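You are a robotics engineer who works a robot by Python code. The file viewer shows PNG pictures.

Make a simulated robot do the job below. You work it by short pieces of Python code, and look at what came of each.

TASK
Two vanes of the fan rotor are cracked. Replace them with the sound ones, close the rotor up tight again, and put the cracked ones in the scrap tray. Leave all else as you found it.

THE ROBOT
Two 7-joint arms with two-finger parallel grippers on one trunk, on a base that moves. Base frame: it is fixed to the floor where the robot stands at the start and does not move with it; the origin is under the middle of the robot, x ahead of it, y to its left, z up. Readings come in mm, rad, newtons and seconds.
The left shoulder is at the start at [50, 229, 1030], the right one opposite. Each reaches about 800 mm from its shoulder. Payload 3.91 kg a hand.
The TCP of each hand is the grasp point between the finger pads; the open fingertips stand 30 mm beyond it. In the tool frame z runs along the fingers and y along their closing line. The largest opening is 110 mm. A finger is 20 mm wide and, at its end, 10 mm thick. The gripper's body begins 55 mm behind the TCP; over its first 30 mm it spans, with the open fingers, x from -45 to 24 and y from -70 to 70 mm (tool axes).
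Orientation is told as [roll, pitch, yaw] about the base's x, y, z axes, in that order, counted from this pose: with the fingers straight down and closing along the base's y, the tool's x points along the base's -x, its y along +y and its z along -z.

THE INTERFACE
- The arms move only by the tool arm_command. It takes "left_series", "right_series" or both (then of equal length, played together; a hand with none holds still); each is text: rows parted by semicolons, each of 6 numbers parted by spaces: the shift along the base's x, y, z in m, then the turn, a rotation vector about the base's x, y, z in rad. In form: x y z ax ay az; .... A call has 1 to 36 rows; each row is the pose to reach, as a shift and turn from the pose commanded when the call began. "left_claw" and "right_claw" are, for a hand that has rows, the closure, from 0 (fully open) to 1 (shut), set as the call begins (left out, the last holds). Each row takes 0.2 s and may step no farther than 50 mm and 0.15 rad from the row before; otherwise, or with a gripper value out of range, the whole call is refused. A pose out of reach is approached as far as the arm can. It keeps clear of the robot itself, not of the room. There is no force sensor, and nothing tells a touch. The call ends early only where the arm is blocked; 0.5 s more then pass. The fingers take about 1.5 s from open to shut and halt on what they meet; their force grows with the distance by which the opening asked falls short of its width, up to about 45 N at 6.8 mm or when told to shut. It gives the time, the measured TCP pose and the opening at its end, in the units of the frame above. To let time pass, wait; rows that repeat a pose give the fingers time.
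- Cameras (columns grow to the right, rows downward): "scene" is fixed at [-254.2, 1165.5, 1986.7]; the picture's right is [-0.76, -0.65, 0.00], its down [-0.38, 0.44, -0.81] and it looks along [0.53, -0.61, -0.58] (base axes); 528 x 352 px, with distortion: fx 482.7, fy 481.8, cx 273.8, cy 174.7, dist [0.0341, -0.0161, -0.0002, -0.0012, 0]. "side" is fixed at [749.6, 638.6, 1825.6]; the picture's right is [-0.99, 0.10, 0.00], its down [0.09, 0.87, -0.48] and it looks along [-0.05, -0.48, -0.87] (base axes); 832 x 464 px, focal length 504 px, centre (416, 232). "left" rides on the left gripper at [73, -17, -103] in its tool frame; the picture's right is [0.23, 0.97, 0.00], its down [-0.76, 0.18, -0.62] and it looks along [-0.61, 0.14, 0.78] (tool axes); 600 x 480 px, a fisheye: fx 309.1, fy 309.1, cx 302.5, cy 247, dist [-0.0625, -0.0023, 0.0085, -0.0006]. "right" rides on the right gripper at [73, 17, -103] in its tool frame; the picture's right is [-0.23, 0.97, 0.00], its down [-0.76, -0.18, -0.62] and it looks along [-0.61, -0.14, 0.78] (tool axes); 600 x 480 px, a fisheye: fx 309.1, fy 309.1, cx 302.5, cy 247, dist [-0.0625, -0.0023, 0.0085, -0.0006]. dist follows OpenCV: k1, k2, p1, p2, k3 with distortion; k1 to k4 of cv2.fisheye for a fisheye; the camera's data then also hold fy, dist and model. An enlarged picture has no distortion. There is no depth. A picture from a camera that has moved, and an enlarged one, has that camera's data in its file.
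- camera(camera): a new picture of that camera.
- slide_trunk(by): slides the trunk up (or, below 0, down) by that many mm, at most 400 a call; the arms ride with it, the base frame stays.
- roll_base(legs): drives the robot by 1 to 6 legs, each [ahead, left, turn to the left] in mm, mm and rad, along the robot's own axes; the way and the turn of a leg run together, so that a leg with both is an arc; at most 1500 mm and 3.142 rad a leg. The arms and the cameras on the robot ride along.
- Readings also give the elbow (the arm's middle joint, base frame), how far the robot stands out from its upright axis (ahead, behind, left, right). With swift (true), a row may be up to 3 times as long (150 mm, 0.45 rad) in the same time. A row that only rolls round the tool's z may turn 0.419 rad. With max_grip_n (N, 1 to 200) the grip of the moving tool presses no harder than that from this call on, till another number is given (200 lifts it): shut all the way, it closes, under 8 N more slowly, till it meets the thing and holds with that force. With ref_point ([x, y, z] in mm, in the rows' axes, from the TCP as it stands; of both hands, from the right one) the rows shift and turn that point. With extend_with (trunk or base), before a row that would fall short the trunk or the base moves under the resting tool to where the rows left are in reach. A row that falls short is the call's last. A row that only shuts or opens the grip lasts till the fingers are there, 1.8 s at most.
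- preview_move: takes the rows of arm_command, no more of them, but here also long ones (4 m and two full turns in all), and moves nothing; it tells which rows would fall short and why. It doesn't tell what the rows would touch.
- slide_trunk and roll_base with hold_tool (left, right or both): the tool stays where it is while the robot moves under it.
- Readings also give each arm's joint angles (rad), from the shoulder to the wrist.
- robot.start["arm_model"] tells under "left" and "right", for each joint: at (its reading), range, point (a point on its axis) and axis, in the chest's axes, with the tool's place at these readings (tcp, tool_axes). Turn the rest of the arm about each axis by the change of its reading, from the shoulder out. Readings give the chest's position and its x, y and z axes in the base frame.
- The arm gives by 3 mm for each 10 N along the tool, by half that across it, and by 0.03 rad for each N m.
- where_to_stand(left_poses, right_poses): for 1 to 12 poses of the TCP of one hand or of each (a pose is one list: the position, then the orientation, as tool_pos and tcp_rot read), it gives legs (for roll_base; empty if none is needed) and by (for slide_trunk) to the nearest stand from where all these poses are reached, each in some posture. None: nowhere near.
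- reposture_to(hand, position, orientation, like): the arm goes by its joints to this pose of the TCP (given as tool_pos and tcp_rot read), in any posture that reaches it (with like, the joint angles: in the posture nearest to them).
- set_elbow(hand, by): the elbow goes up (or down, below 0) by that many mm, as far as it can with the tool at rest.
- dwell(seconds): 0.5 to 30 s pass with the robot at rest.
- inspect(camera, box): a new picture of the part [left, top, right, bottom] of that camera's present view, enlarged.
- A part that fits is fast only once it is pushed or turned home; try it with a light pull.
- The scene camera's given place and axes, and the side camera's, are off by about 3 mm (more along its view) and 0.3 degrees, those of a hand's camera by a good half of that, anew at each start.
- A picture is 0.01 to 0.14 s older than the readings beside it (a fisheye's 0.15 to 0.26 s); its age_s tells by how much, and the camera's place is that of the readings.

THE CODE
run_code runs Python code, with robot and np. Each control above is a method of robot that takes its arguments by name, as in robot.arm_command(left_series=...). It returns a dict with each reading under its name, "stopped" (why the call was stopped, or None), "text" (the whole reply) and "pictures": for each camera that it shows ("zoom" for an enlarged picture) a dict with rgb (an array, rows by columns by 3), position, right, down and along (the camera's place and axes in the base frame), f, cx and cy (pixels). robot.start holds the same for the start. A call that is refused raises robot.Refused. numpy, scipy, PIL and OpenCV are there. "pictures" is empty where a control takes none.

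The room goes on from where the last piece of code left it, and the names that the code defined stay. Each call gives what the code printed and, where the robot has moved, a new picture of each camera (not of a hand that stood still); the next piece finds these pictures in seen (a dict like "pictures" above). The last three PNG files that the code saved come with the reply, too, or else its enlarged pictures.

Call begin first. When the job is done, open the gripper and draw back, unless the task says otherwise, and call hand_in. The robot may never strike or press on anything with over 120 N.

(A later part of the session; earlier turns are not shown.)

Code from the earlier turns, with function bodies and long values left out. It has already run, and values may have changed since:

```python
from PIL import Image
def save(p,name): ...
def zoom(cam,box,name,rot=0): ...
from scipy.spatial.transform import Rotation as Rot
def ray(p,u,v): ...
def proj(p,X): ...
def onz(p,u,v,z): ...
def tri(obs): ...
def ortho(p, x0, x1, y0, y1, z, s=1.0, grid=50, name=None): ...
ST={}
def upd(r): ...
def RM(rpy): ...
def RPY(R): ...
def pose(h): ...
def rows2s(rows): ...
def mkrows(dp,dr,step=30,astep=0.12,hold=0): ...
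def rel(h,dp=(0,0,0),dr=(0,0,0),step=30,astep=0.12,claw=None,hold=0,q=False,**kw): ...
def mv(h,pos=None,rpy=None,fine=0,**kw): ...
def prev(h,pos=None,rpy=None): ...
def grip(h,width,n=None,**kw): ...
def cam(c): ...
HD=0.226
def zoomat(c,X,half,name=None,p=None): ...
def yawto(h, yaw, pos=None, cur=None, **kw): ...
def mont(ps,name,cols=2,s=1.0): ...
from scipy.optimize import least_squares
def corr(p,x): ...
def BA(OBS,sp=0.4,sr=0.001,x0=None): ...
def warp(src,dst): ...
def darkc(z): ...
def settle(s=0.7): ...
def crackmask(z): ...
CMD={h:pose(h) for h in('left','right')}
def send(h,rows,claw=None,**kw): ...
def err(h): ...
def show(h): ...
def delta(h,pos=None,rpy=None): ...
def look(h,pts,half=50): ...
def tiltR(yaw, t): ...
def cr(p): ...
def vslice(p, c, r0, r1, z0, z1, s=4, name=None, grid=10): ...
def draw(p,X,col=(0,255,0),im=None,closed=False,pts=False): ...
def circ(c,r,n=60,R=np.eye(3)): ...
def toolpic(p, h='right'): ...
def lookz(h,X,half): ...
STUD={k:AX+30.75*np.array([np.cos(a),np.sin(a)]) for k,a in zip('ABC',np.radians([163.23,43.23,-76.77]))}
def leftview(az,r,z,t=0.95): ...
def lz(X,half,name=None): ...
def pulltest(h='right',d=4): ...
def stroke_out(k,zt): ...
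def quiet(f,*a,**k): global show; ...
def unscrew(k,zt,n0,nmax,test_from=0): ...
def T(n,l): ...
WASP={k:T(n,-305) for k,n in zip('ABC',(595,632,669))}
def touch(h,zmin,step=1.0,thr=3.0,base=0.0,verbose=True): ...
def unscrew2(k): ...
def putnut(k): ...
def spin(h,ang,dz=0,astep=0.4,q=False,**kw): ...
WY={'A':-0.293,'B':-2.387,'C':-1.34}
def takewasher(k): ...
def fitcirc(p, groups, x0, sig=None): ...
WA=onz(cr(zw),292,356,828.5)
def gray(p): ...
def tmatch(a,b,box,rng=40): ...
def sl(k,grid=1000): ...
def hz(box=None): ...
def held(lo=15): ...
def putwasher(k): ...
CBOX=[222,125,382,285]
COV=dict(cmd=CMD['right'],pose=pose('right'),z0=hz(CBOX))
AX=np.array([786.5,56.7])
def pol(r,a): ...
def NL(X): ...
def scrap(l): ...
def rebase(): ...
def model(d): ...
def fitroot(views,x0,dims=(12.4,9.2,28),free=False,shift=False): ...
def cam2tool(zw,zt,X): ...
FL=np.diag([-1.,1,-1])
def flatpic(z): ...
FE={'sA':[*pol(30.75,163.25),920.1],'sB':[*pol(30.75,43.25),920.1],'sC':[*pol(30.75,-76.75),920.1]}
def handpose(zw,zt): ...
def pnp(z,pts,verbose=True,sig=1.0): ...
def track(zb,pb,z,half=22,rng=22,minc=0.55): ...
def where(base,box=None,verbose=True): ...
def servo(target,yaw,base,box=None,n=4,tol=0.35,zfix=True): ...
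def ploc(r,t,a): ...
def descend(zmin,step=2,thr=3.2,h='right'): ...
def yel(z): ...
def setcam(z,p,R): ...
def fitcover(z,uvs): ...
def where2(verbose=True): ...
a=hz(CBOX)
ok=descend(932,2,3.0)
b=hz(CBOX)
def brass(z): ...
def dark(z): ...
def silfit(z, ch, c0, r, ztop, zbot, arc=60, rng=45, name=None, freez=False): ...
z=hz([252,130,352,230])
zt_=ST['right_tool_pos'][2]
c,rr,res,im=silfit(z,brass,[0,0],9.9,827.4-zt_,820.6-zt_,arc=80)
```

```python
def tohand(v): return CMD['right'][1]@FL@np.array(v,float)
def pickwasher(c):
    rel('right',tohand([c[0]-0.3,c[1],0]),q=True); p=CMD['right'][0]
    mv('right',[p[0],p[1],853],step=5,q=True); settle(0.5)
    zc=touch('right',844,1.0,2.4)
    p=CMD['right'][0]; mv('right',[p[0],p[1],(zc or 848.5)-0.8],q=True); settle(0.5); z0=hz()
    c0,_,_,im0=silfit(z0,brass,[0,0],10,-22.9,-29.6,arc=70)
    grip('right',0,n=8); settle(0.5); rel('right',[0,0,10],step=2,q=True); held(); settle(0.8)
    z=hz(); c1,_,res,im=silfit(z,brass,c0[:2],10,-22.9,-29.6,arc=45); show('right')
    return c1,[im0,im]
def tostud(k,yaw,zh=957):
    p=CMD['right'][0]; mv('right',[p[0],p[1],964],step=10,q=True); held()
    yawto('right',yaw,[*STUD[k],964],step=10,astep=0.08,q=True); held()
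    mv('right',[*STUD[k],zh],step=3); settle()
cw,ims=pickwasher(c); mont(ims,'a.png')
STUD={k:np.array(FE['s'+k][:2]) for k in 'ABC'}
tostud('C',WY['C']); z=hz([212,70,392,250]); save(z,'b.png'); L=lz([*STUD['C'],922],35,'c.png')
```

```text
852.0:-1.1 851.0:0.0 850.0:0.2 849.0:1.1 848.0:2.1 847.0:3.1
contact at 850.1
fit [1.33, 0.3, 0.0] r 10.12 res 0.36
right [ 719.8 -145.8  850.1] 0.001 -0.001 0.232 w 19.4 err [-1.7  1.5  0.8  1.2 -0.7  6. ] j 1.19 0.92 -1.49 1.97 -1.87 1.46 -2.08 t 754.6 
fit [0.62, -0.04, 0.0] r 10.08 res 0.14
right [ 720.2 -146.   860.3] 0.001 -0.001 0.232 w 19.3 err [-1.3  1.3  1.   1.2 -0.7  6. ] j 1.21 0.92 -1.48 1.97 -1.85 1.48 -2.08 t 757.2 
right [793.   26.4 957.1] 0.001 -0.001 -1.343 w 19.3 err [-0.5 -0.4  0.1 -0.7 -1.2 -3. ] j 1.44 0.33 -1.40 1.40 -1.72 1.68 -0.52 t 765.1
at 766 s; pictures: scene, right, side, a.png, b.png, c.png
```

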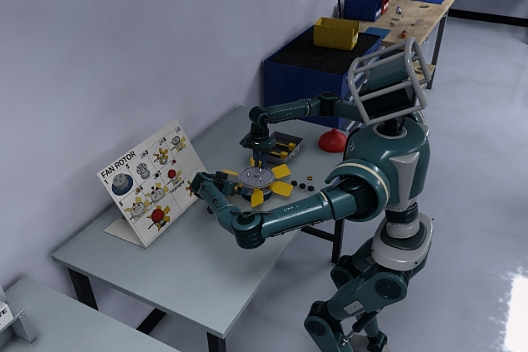

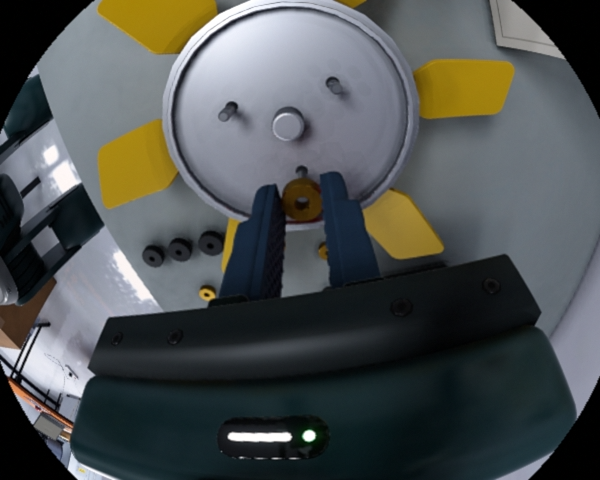

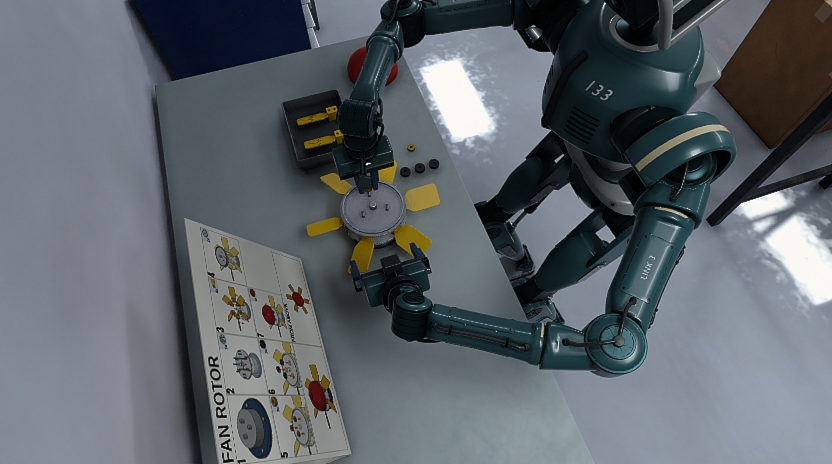

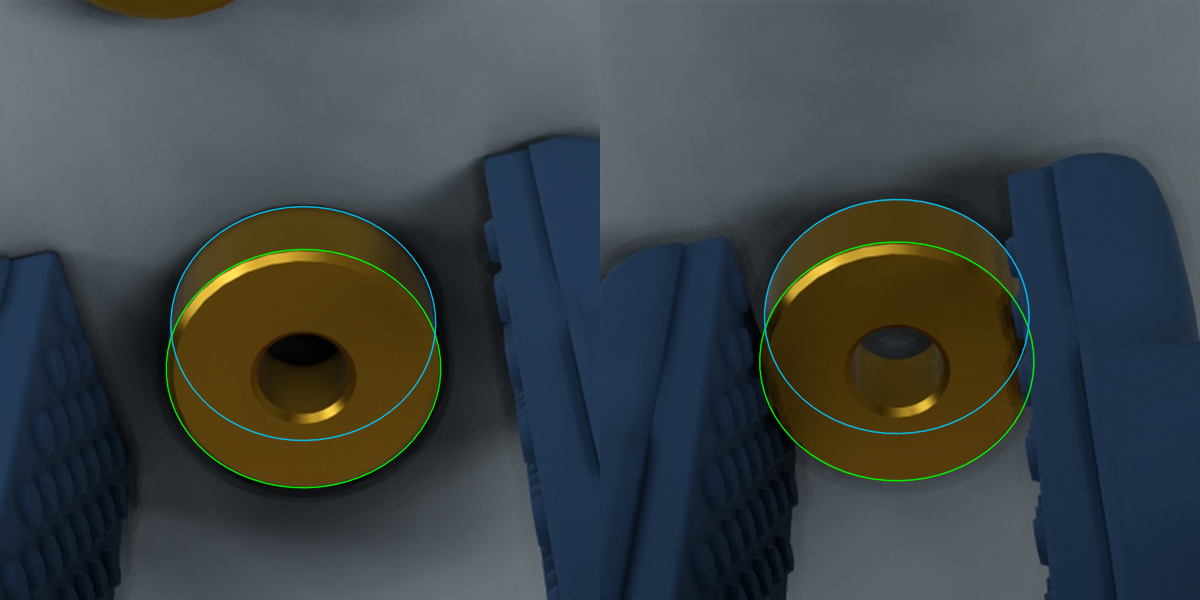

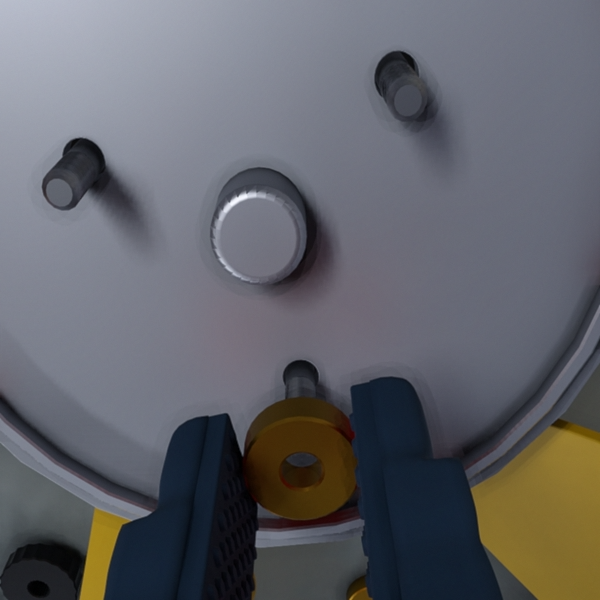

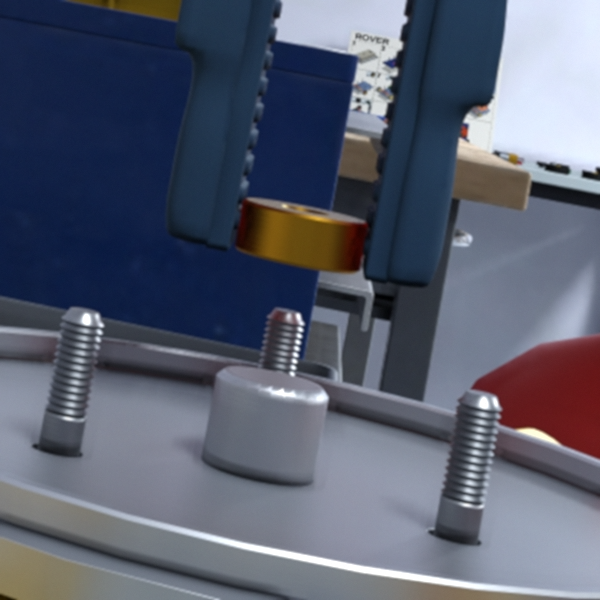

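```python
FE['kn']=[*AX,912.7]
for k in 'ABC': FE['h'+k]=[*STUD[k],900.6]
SB=[212,70,392,250]
pn={'sA':(59,193),'sB':(408,100),'kn':(259,236),'hC':(300,377)}
p,R=pnp(z,pn); BC=(z,{k:pn[k] for k in('sA','sB','kn')})
def align(k,cw,base,zh,yaw,n=4,tol=0.45):
    tar=np.r_[STUD[k],zh]-Rot.from_euler('z',yaw).apply([cw[0],cw[1],0])
    for i in range(n):
        p,R,z=where(base,SB); d=tar-p
        if np.linalg.norm(d[:2])<tol and abs(d[2])<1.5: break
        if i<n-1: rel('right',d*0.8,q=True)
    print('off',d.round(2).tolist()); CMD['right']=(p,CMD['right'][1]); return d,z
d,z2=align('C',cw,BC,953,WY['C'])
a=lz([*STUD['C'],922],35)
ok=descend(945,1.5,2.8); settle(); b=hz()
mont([a,b],'a.png')
```

```text
hand [793.43, 25.81, 956.71] rpy [0.0036, -0.0003, -1.3425] res [0.8, -1.0, 0.0, -0.3, -1.2, 1.8, 0.5, -0.5]
hand [793.53, 25.89, 957.02] rpy [0.0037, -0.0006, -1.3426] res [0.6, -1.2, -0.5, -0.5, 0.1, 1.7]
hand [793.74, 27.22, 954.38] rpy [0.0021, -0.0024, -1.3428] res [0.5, -3.0, -1.4, -2.0, 0.9, 5.6]
off [-0.3, 0.16, -1.38]
952.9:-2.2 951.4:-1.1 949.9:-0.4 948.4:1.1 946.9:1.4 945.4:2.4 945.0:2.8
right [792.1  29.9 947.8] 0.005 0.002 -1.342 w 19.5 err [-1.6  2.7  2.8  3.1 -4.4 -2. ] j 1.42 0.32 -1.41 1.39 -1.73 1.66 -0.52 t 771.3
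at 772 s; pictures: scene, right, side, a.png
```

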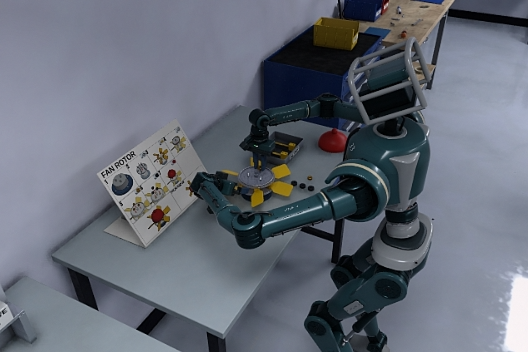

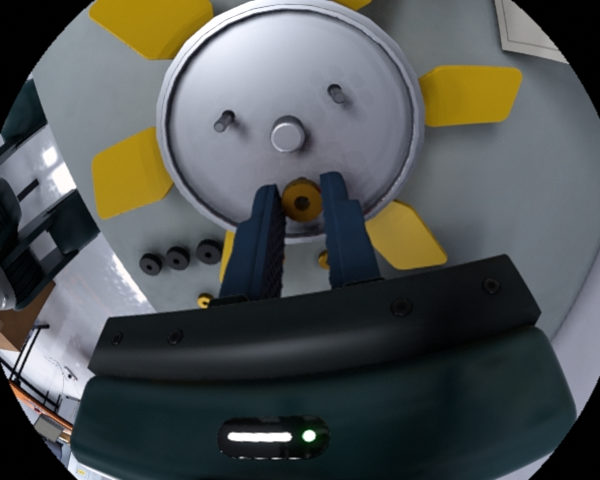

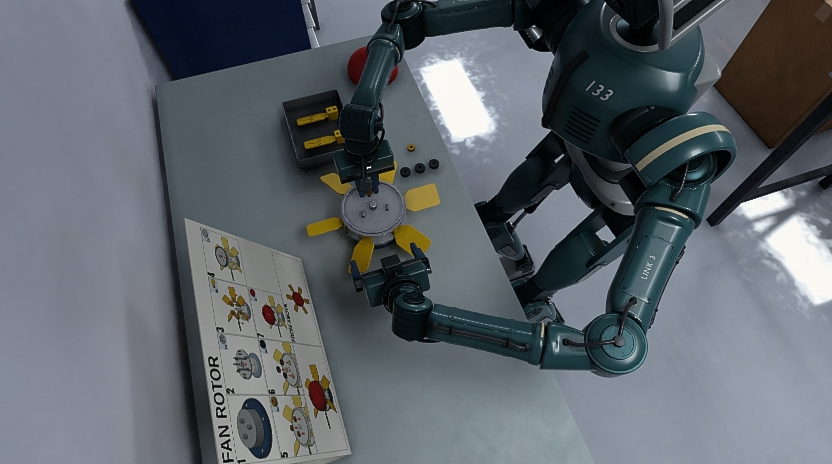

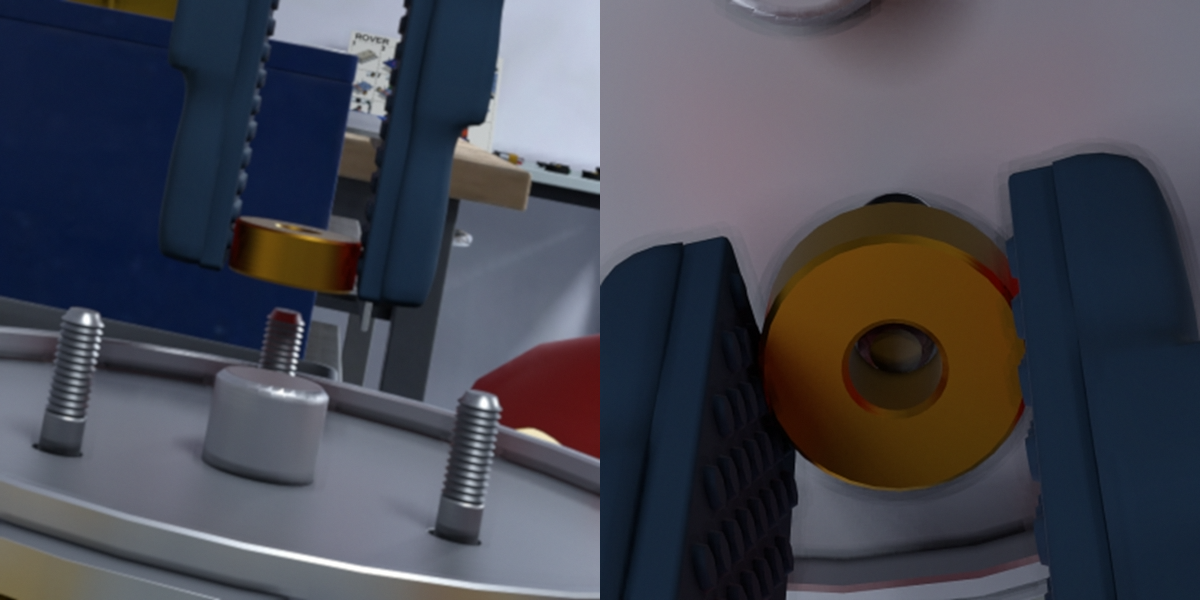

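```python
z=hz(SB); save(z,'a.png'); lz([*STUD['C'],922],30,'b.png'); save(z2,'c.png')
```

```text
at 772 s; pictures: a.png, b.png, c.png
```

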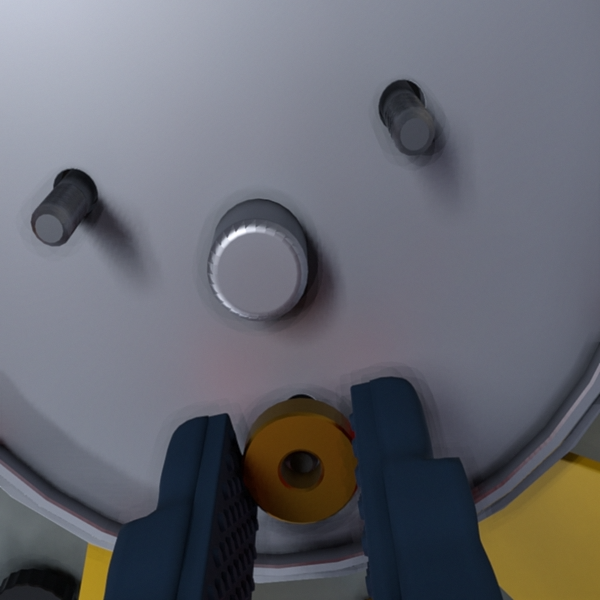

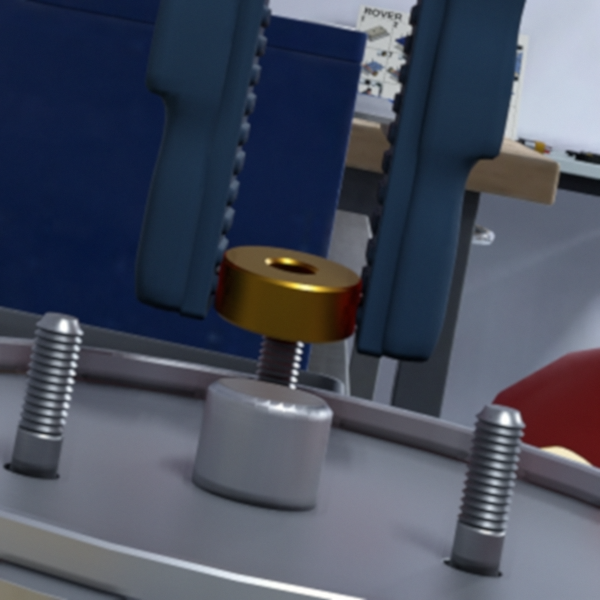

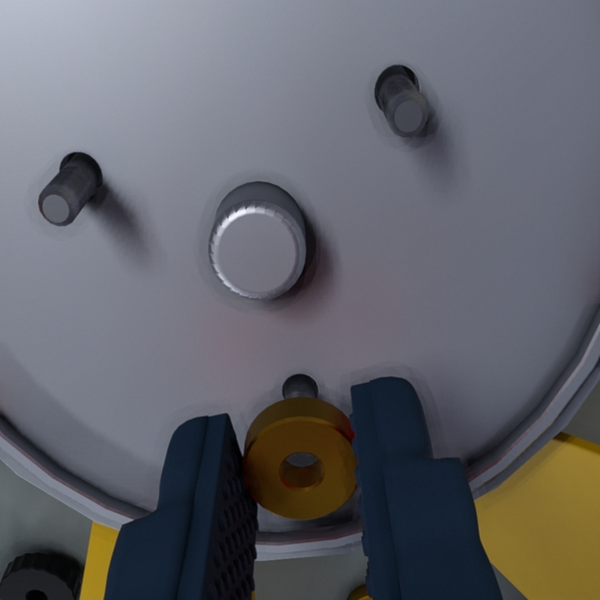

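```python
pnp(z2,{'sA':(55,208),'sB':(408,115),'kn':(257,251),'hC':(300,390)})
p,R=pnp(z,{'sA':(48,228),'sB':(415,134),'kn':(257,273)}); print(STUD['C'], CMD['right'][0])
q=flatpic(b)
top=[(293,243),(240,256),(200,290),(345,256),(385,290)]
sil=[(292,489),(235,474),(190,435),(350,474),(395,435)]
bot=[(292,202),(245,212),(205,240),(340,212),(380,240)]
x,e=fitcirc(q,[(top,9.4,0),(sil,9.7,-0.3),(bot,10,-7.3)],[0,0,-22,0,0]); print(x.round(3).tolist(),e)
```

```text
hand [793.66, 27.2, 953.52] rpy [0.0018, -0.001, -1.343] res [0.5, -0.7, 0.2, -0.3, -0.8, 1.3, -0.2, -0.1]
hand [793.4, 28.19, 946.55] rpy [0.0057, 0.0033, -1.3393] res [0.4, -0.2, 0.2, -0.1, -0.5, 0.5]
[793.5  26.8] [793.7  27.2 945. ]
[0.968, -0.41, -23.23, -0.034, -0.138] 0.2080742191893984
at 772 s; pictures: none, as the robot has not moved
```

```python
rel('right',tohand([1.2,0,0.5]),q=True); settle(0.5); show('right'); a=hz()
rel('right',[0,0,-2],step=1,q=True); settle(0.5); show('right'); b=hz()
mont([a,b],'a.png'); lz([*STUD['C'],922],30,'b.png')
```

```text
right [793.3  26.7 945.5] 0.001 0.000 -1.342 w 19.5 err [-0.7  0.6  0.   0.2 -1.  -2. ] j 1.42 0.33 -1.41 1.39 -1.73 1.66 -0.52 t 773.1 
right [792.6  28.1 942. ] 0.001 0.000 -1.342 w 19.5 err [-1.4  2.  -1.5  0.2 -1.  -2. ] j 1.42 0.33 -1.41 1.39 -1.74 1.65 -0.52 t 774.2
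at 774 s; pictures: scene, right, side, a.png, b.png
```

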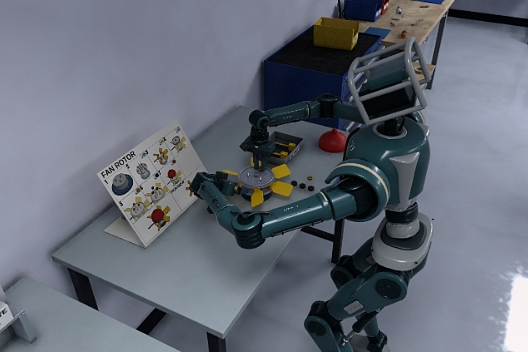

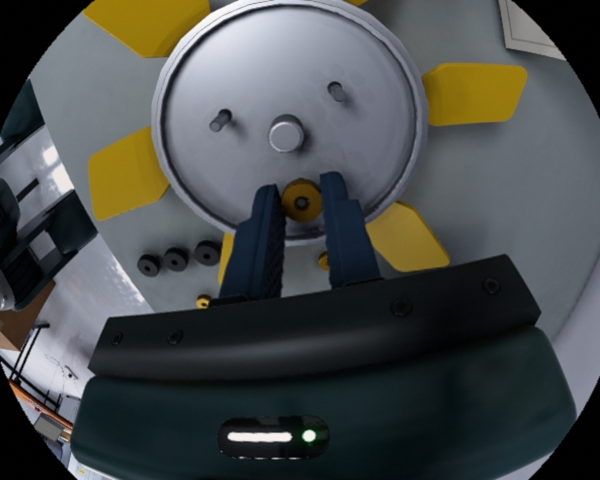

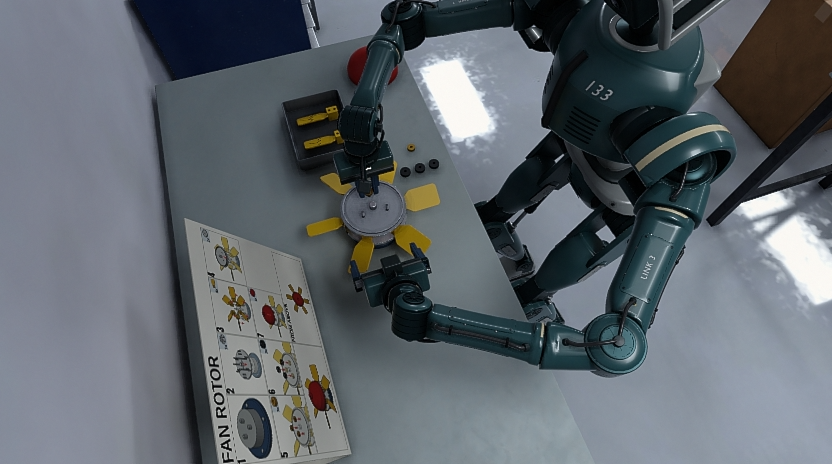

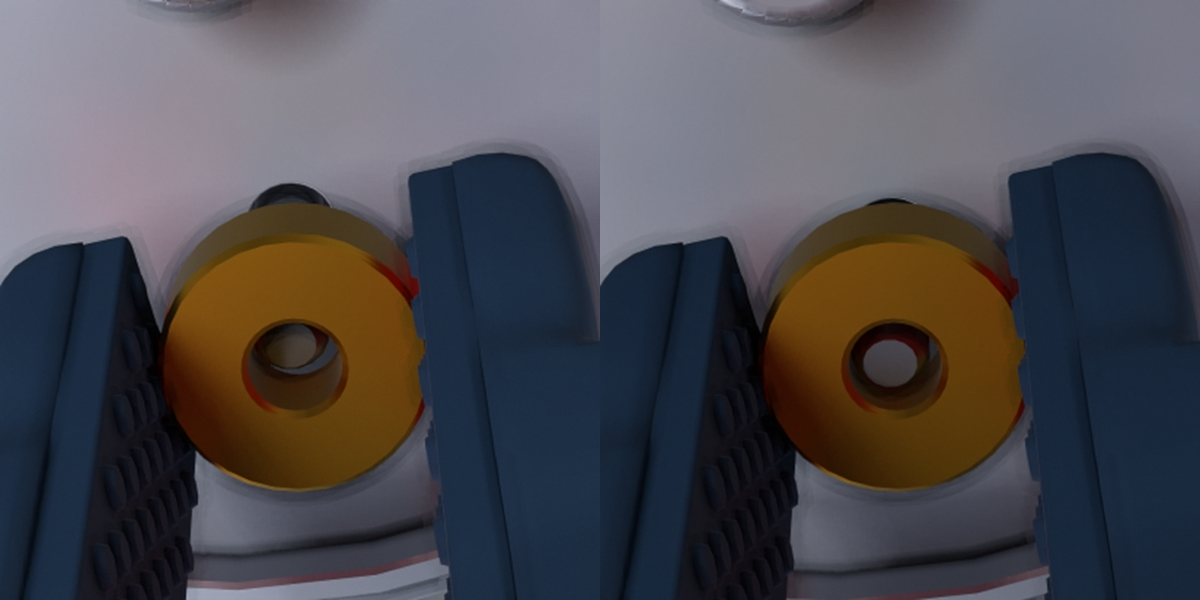

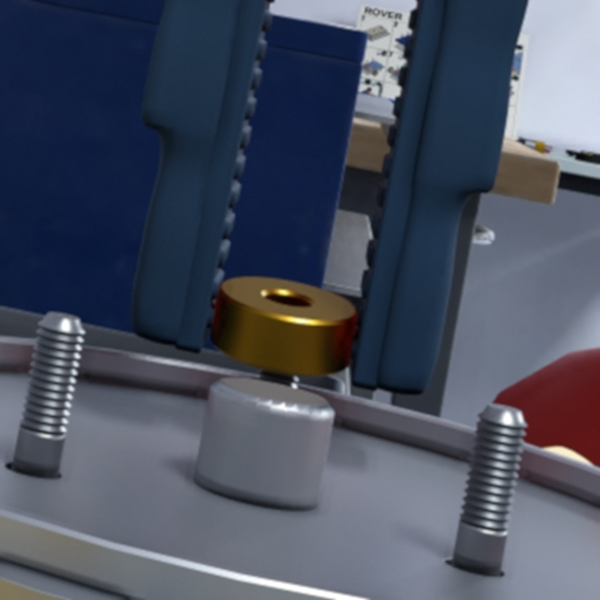

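```python
ok=descend(930,1.5,3.2); settle(0.5); a=hz()
grip('right',29); rel('right',[0,0,30],step=5,q=True); settle(); b=hz(); mont([a,b],'a.png'); lz([*AX,912],40,'b.png')
```

```text
942.0:-0.4 940.5:-0.3 939.0:0.2 937.5:-2.5 936.0:-1.7 934.5:-0.1 933.0:-0.8 931.5:-0.5 930.0:1.1
right [792.1  26.4 931.1] 0.002 -0.001 -1.340 w 19.5 err [-1.9  0.3  1.1 -0.5 -2.2  0. ] j 1.40 0.33 -1.42 1.39 -1.75 1.63 -0.52 t 778.8 
right [792.4  26.5 930.8] 0.002 0.000 -1.343 w 29.5 err [-1.6  0.4  0.8  0.5 -2.  -3. ] j 1.40 0.33 -1.42 1.39 -1.75 1.63 -0.52 t 779.9
at 782 s; pictures: scene, right, side, a.png, b.png
```

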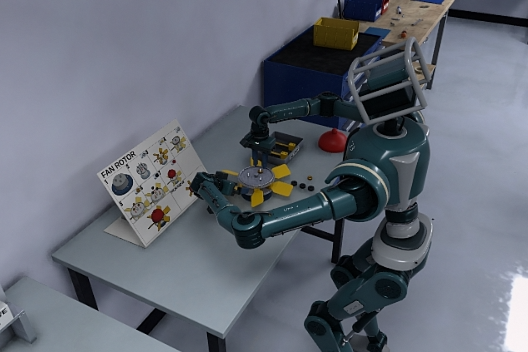

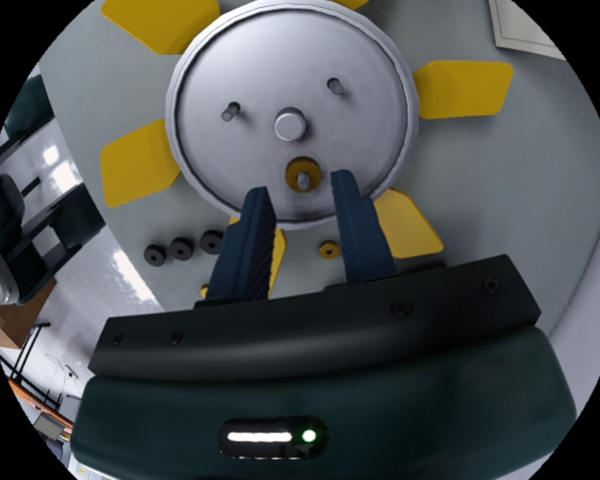

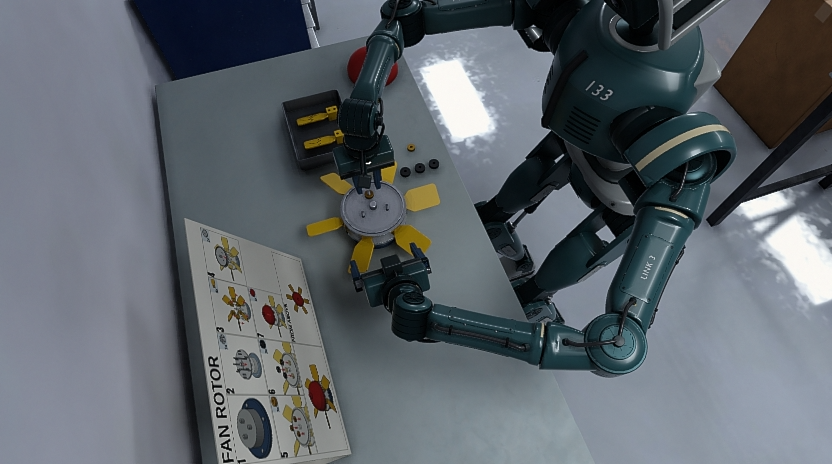

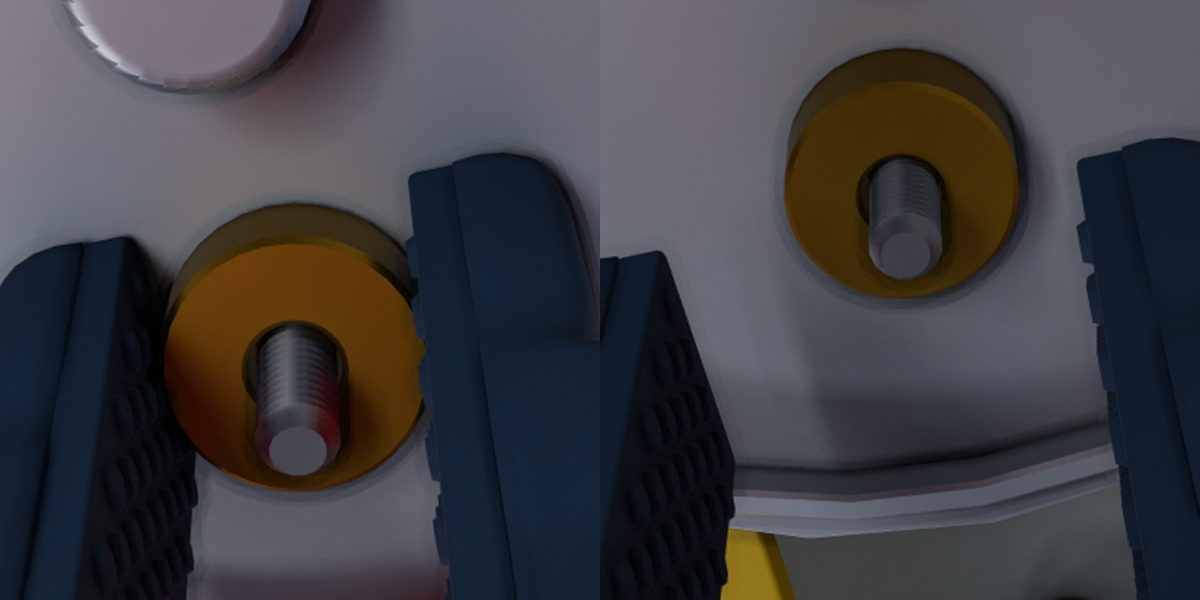

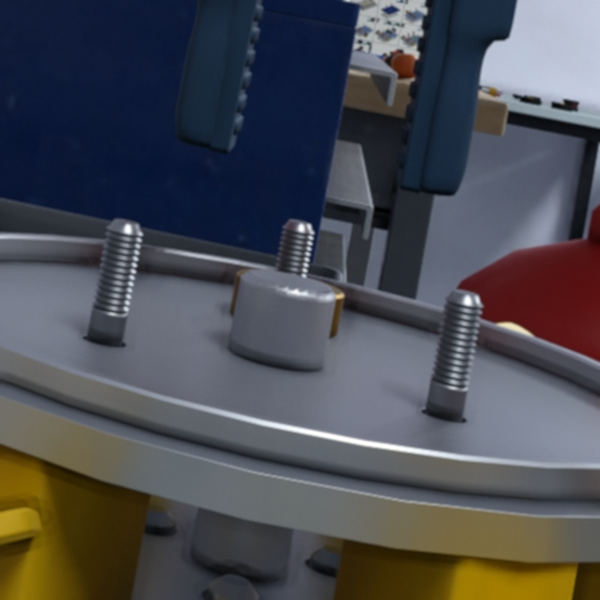

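```python
rel('right',[0,0,6],q=True)
yawto('right',HD,[*WASP['B'],966],claw=1-30/110,q=True); mv('right',[*WASP['B'],868],step=14); settle()
z=hz([252,130,352,230]); zt_=ST['right_tool_pos'][2]
c,rr,res,im=silfit(z,brass,[0,0],9.9,827.4-zt_,820.6-zt_,arc=80)
assert res<1 and abs(rr-10)<0.5
cw,ims=pickwasher(c); mont(ims,'a.png')
WY2={'B':0.755,'A':-3.434,'C':-1.34}
tostud('B',WY2['B'],954); z=hz(SB); save(z,'b.png'); L=lz([*STUD['B'],922],35,'c.png')
```

```text
right [ 684.3 -155.1  868.5] 0.002 -0.002 0.225 w 29.6 err [ 0.   0.5  0.5  2.4 -1.5 -1. ] j 1.19 0.99 -1.48 2.13 -1.86 1.49 -1.99 t 787.6 
fit [0.67, -1.23, 0.0] r 10.08 res 0.31
852.0:-1.7 851.0:-0.5 850.0:0.3 849.0:1.2 848.0:2.2 847.0:3.2
contact at 850.2
fit [0.63, -0.71, 0.0] r 10.10 res 0.32
right [ 683.2 -156.3  850. ] 0.001 -0.002 0.227 w 18.1 err [-1.7  0.4  0.6  1.4 -1.7  1. ] j 1.16 0.98 -1.50 2.11 -1.91 1.46 -2.00 t 795.2 
fit [0.98, -0.02, 0.0] r 10.07 res 0.16
right [ 683.1 -156.1  859.6] 0.001 -0.002 0.227 w 18.1 err [-1.8  0.6  0.2  1.4 -1.7  1. ] j 1.18 0.99 -1.49 2.12 -1.89 1.47 -2.00 t 797.9 
right [806.3  78.5 953.7] 0.004 -0.005 0.756 w 18.1 err [-2.6  0.7 -0.3  6.3 -0.9  1. ] j 1.47 0.14 -1.44 1.15 -1.71 1.63 -2.68 t 807.5
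at 808 s; pictures: scene, right, side, a.png, b.png, c.png
```

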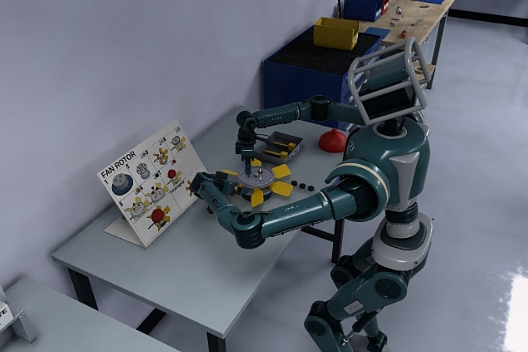

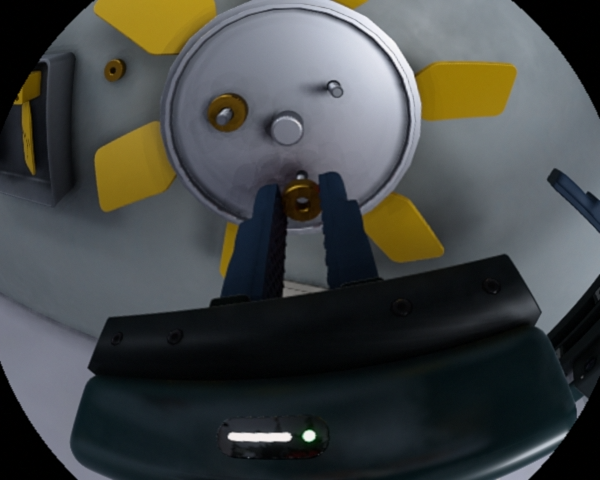

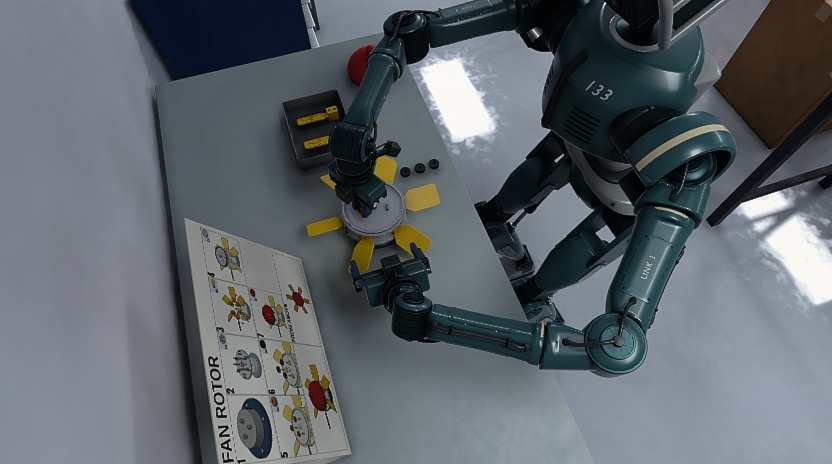

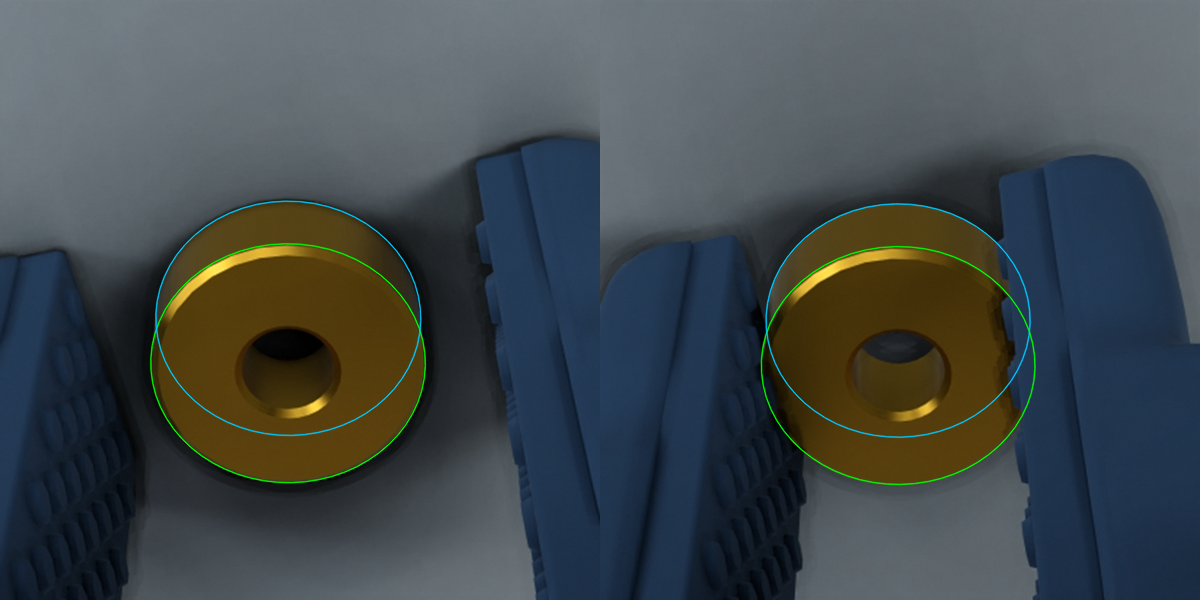

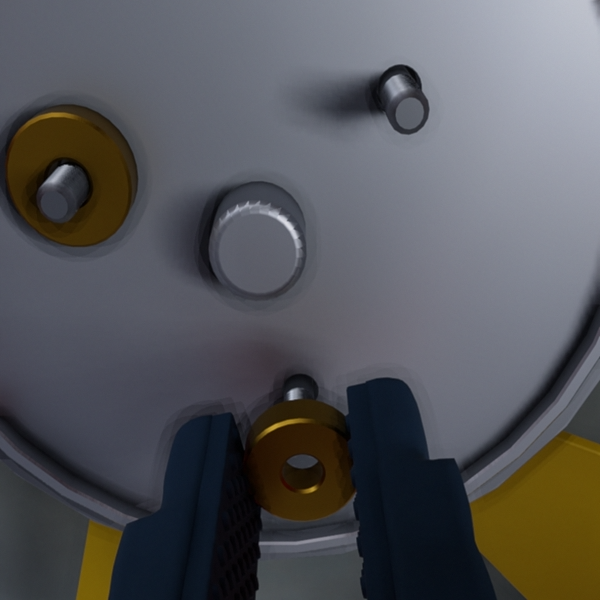

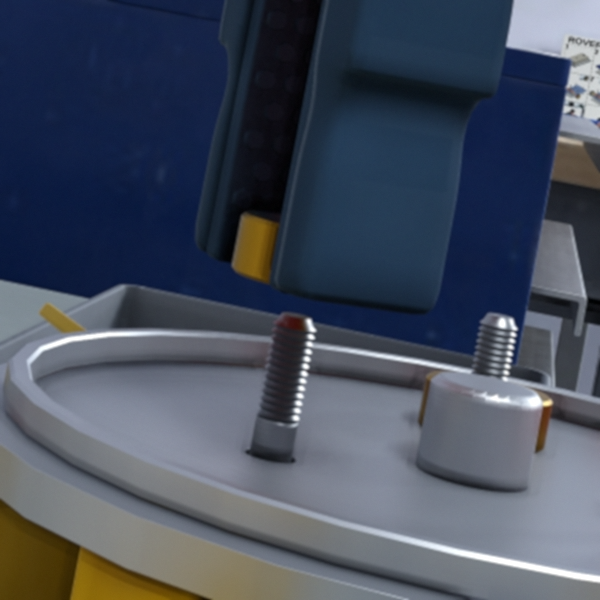

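```python
_track=track
def track(zb,pb,z,**k):
    o=_track(zb,{a:b for a,b in pb.items() if a!='kn'},z,**k)
    if 'kn' in pb: o.update(_track(zb,{'kn':pb['kn']},z,half=58))
    return o
def guide(k,cw,base,yaw,zs,tol=0.45):
    tar=STUD[k]-Rot.from_euler('z',yaw).apply([cw[0],cw[1],0])[:2]
    for zt in zs:
        for i in range(4):
            p,R,z=where(base,SB,verbose=False); d=tar-p[:2]; print('z %.1f off %.2f %.2f'%(p[2],*d),'err',err('right')[:3])
            if np.linalg.norm(d)<tol or i==3: break
            rel('right',[*(d*0.7),0],q=True)
        if np.linalg.norm(d)>1.0: print('not centred'); return False
        CMD['right']=(np.r_[p[:2],CMD['right'][0][2]],CMD['right'][1])
        rel('right',[*(d*0.5),zt-CMD['right'][0][2]],step=1.5,q=True)
    p,R,z=where(base,SB,verbose=False); print('z %.1f off %.2f %.2f'%(p[2],*(tar-p[:2])),'err',err('right')[:3],'cmd',CMD['right'][0])
    return True
pn={'sC':(54,207),'sA':(409,114),'kn':(257,251),'hB':(301,391)}
p,R=pnp(z,pn); BB=(z,{k:pn[k] for k in('sA','sC','kn')})
ok=guide('B',cw-[0.3,0,0],BB,WY2['B'],[951,948.5,946])
save(hz(),'a.png')
```

```text
hand [808.67, 77.69, 952.7] rpy [0.0035, -0.0037, 0.7549] res [0.3, -0.7, 1.2, 0.2, -0.6, 1.1, -1.5, -0.8]
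z 953.1 off -0.25 -0.38 err [-2.6  0.7 -0.3]
z 953.0 off -0.26 -0.37 err [-2.4  1.  -0.3]
z 953.1 off -0.24 -0.39 err [-2.2  1.3 -0.3]
z 953.0 off 1.11 -0.40 err [-2.6  1.8 -0.4]
not centred
at 812 s; pictures: scene, side, a.png
```

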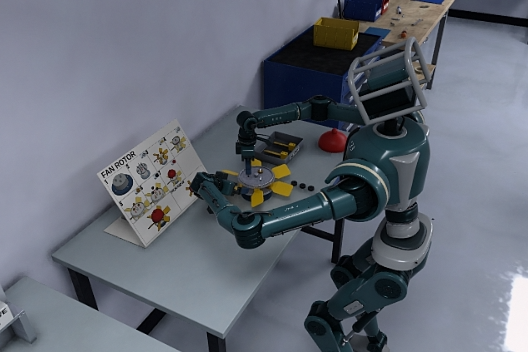

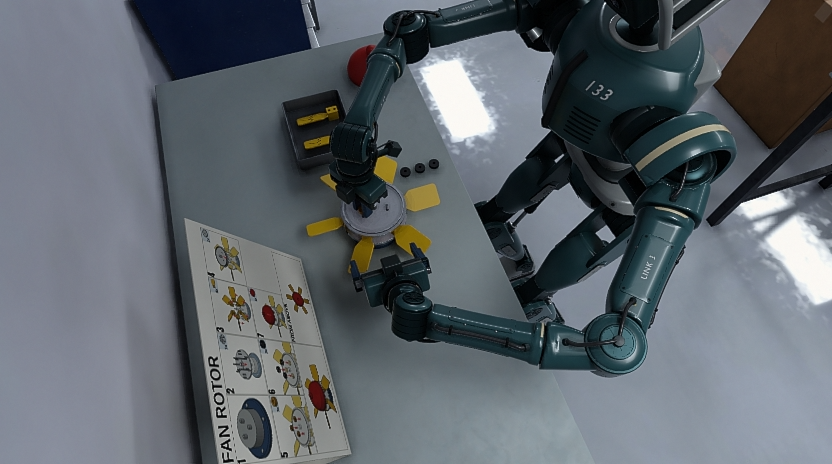

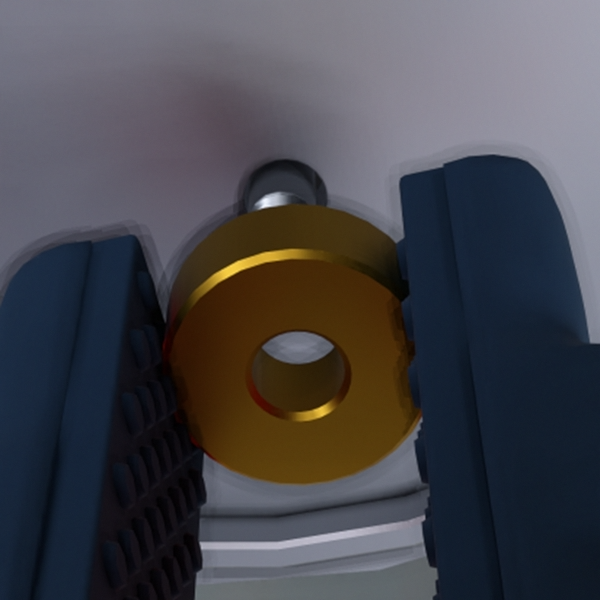

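```python
def guide(k,cw,base,yaw,zs,tol=0.75):
    tar=STUD[k]-Rot.from_euler('z',yaw).apply([cw[0],cw[1],0])[:2]
    for zt in zs:
        for i in range(6):
            p,R,z=where(base,SB,verbose=False); d=tar-p[:2]; print('z %.1f off %.2f %.2f'%(p[2],*d),'err',err('right')[:3])
            if np.linalg.norm(d)<tol or i==5: break
            rel('right',[*(d*0.45),0],q=True)
        if np.linalg.norm(d)>1.0: print('not centred'); return False
        rel('right',[*(d*0.3),zt-CMD['right'][0][2]],step=1.5,q=True)
    p,R,z=where(base,SB,verbose=False); print('z %.1f off %.2f %.2f'%(p[2],*(tar-p[:2])),'err',err('right')[:3],'cmd',CMD['right'][0])
    return True
ok=guide('B',cw-[0.3,0,0],BB,WY2['B'],[951,948.5,946])
save(hz(),'a.png')
```

```text
z 953.0 off 1.14 -0.45 err [-2.7  1.9 -0.3]
z 953.8 off 0.46 0.25 err [-1.7  0.8  0.4]
z 950.7 off -0.19 1.14 err [-2.3  1.8  0.2]
z 950.8 off -0.81 0.26 err [ 0.1 -1.   1.8]
z 950.7 off -0.19 -0.46 err [-1.   1.1 -0.1]
z 948.5 off 0.94 0.19 err [-2.8 -0.1  0.7]
z 947.3 off 0.05 -0.31 err [-1.9  0.8 -1. ]
z 945.3 off 0.17 -0.35 err [-1.7  0.3 -0.6] cmd [808.9  77.3 946. ]
at 821 s; pictures: scene, right, side, a.png
```

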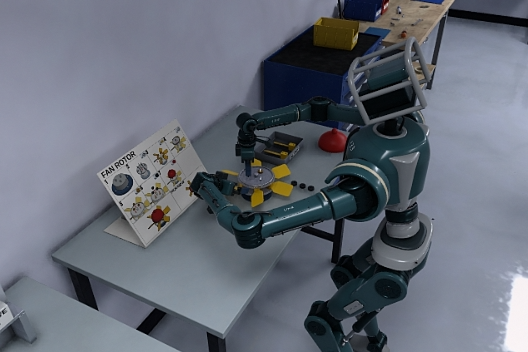

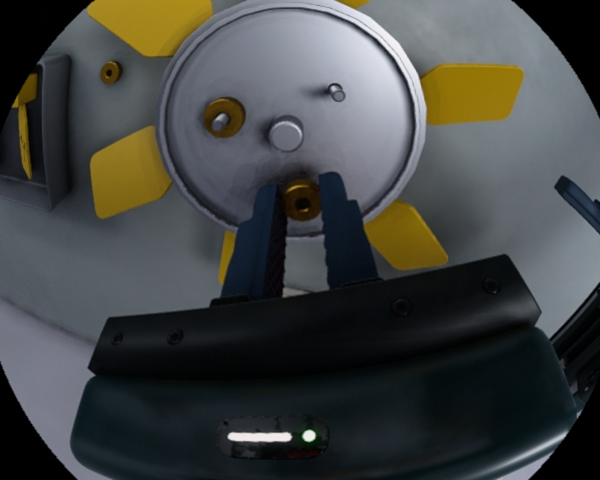

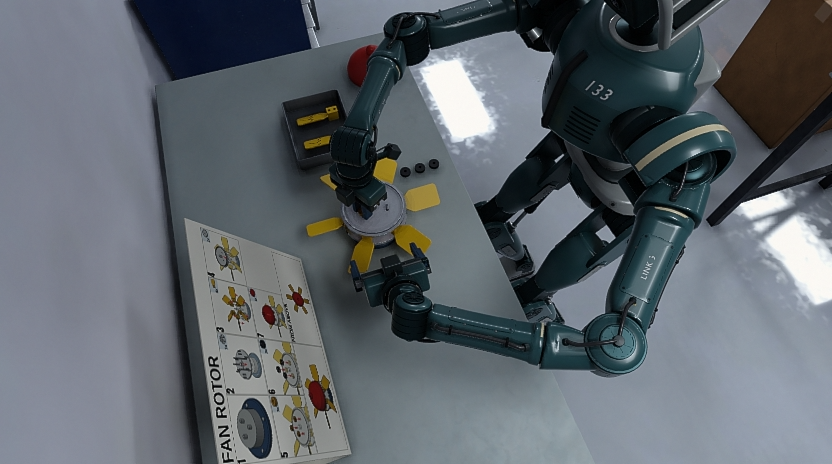

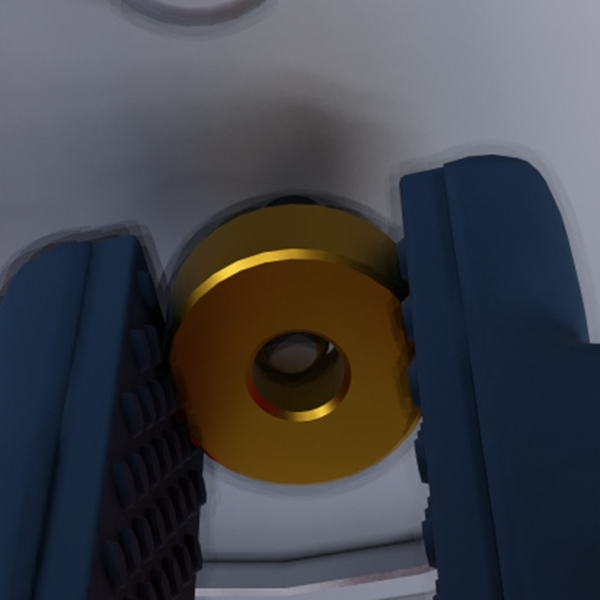

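```python
ok=descend(930.5,2,3.2)
if ok:
    grip('right',29); rel('right',[0,0,35],step=5,q=True); settle(); lz([*AX,912],40,'b.png')
    yawto('right',-1.34,[*WA[:2],966],claw=1-30/110,q=True); mv('right',[*WA[:2],900],step=14,q=True); settle(); lz([*WA[:2],890],60,'c.png')
    mv('right',[*WA[:2],868],step=8); settle()
    z=hz([252,130,352,230]); zt_=ST['right_tool_pos'][2]
    c,rr,res,im=silfit(z,brass,[0,0],9.9,827.4-zt_,820.6-zt_,arc=80); Image.fromarray(im).save('a.png')
```

```text
944.0:0.7 942.0:0.0 940.0:0.0 938.0:-0.5 936.0:-0.4 934.0:1.2 932.0:3.2
right [806.1  78.2 935.2] 0.003 0.001 0.756 w 18.1 err [-2.8  0.9  3.2  1.5  2.8  1. ] j 1.44 0.14 -1.46 1.13 -1.72 1.60 -2.69 t 824.3
at 824 s; pictures: scene, right, side
```

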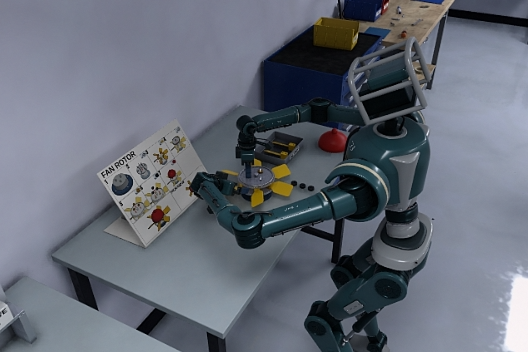

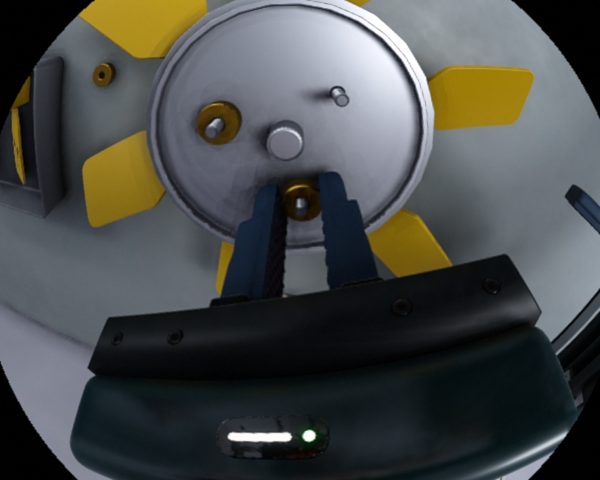

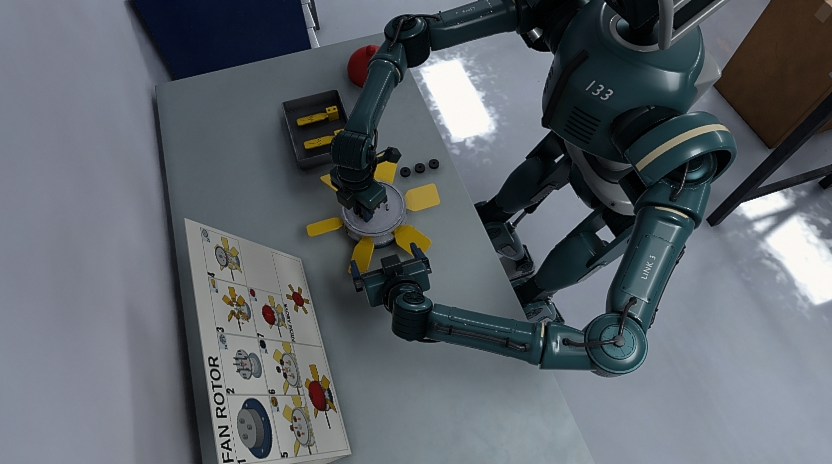

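```python
settle(0.5); a=hz(); b=lz([*STUD['B'],912],30); mont([a,b],'a.png')
p,R,z=where(BB,SB); print(STUD['B']-Rot.from_euler('z',WY2['B']).apply([cw[0]-0.3,cw[1],0])[:2])
```

```text
hand [809.01, 76.92, 931.55] rpy [0.0029, 0.0029, 0.7543] res [0.4, 0.9, -0.6, -1.1]
[808.4  77.3]
at 825 s; pictures: scene, right, side, a.png
```

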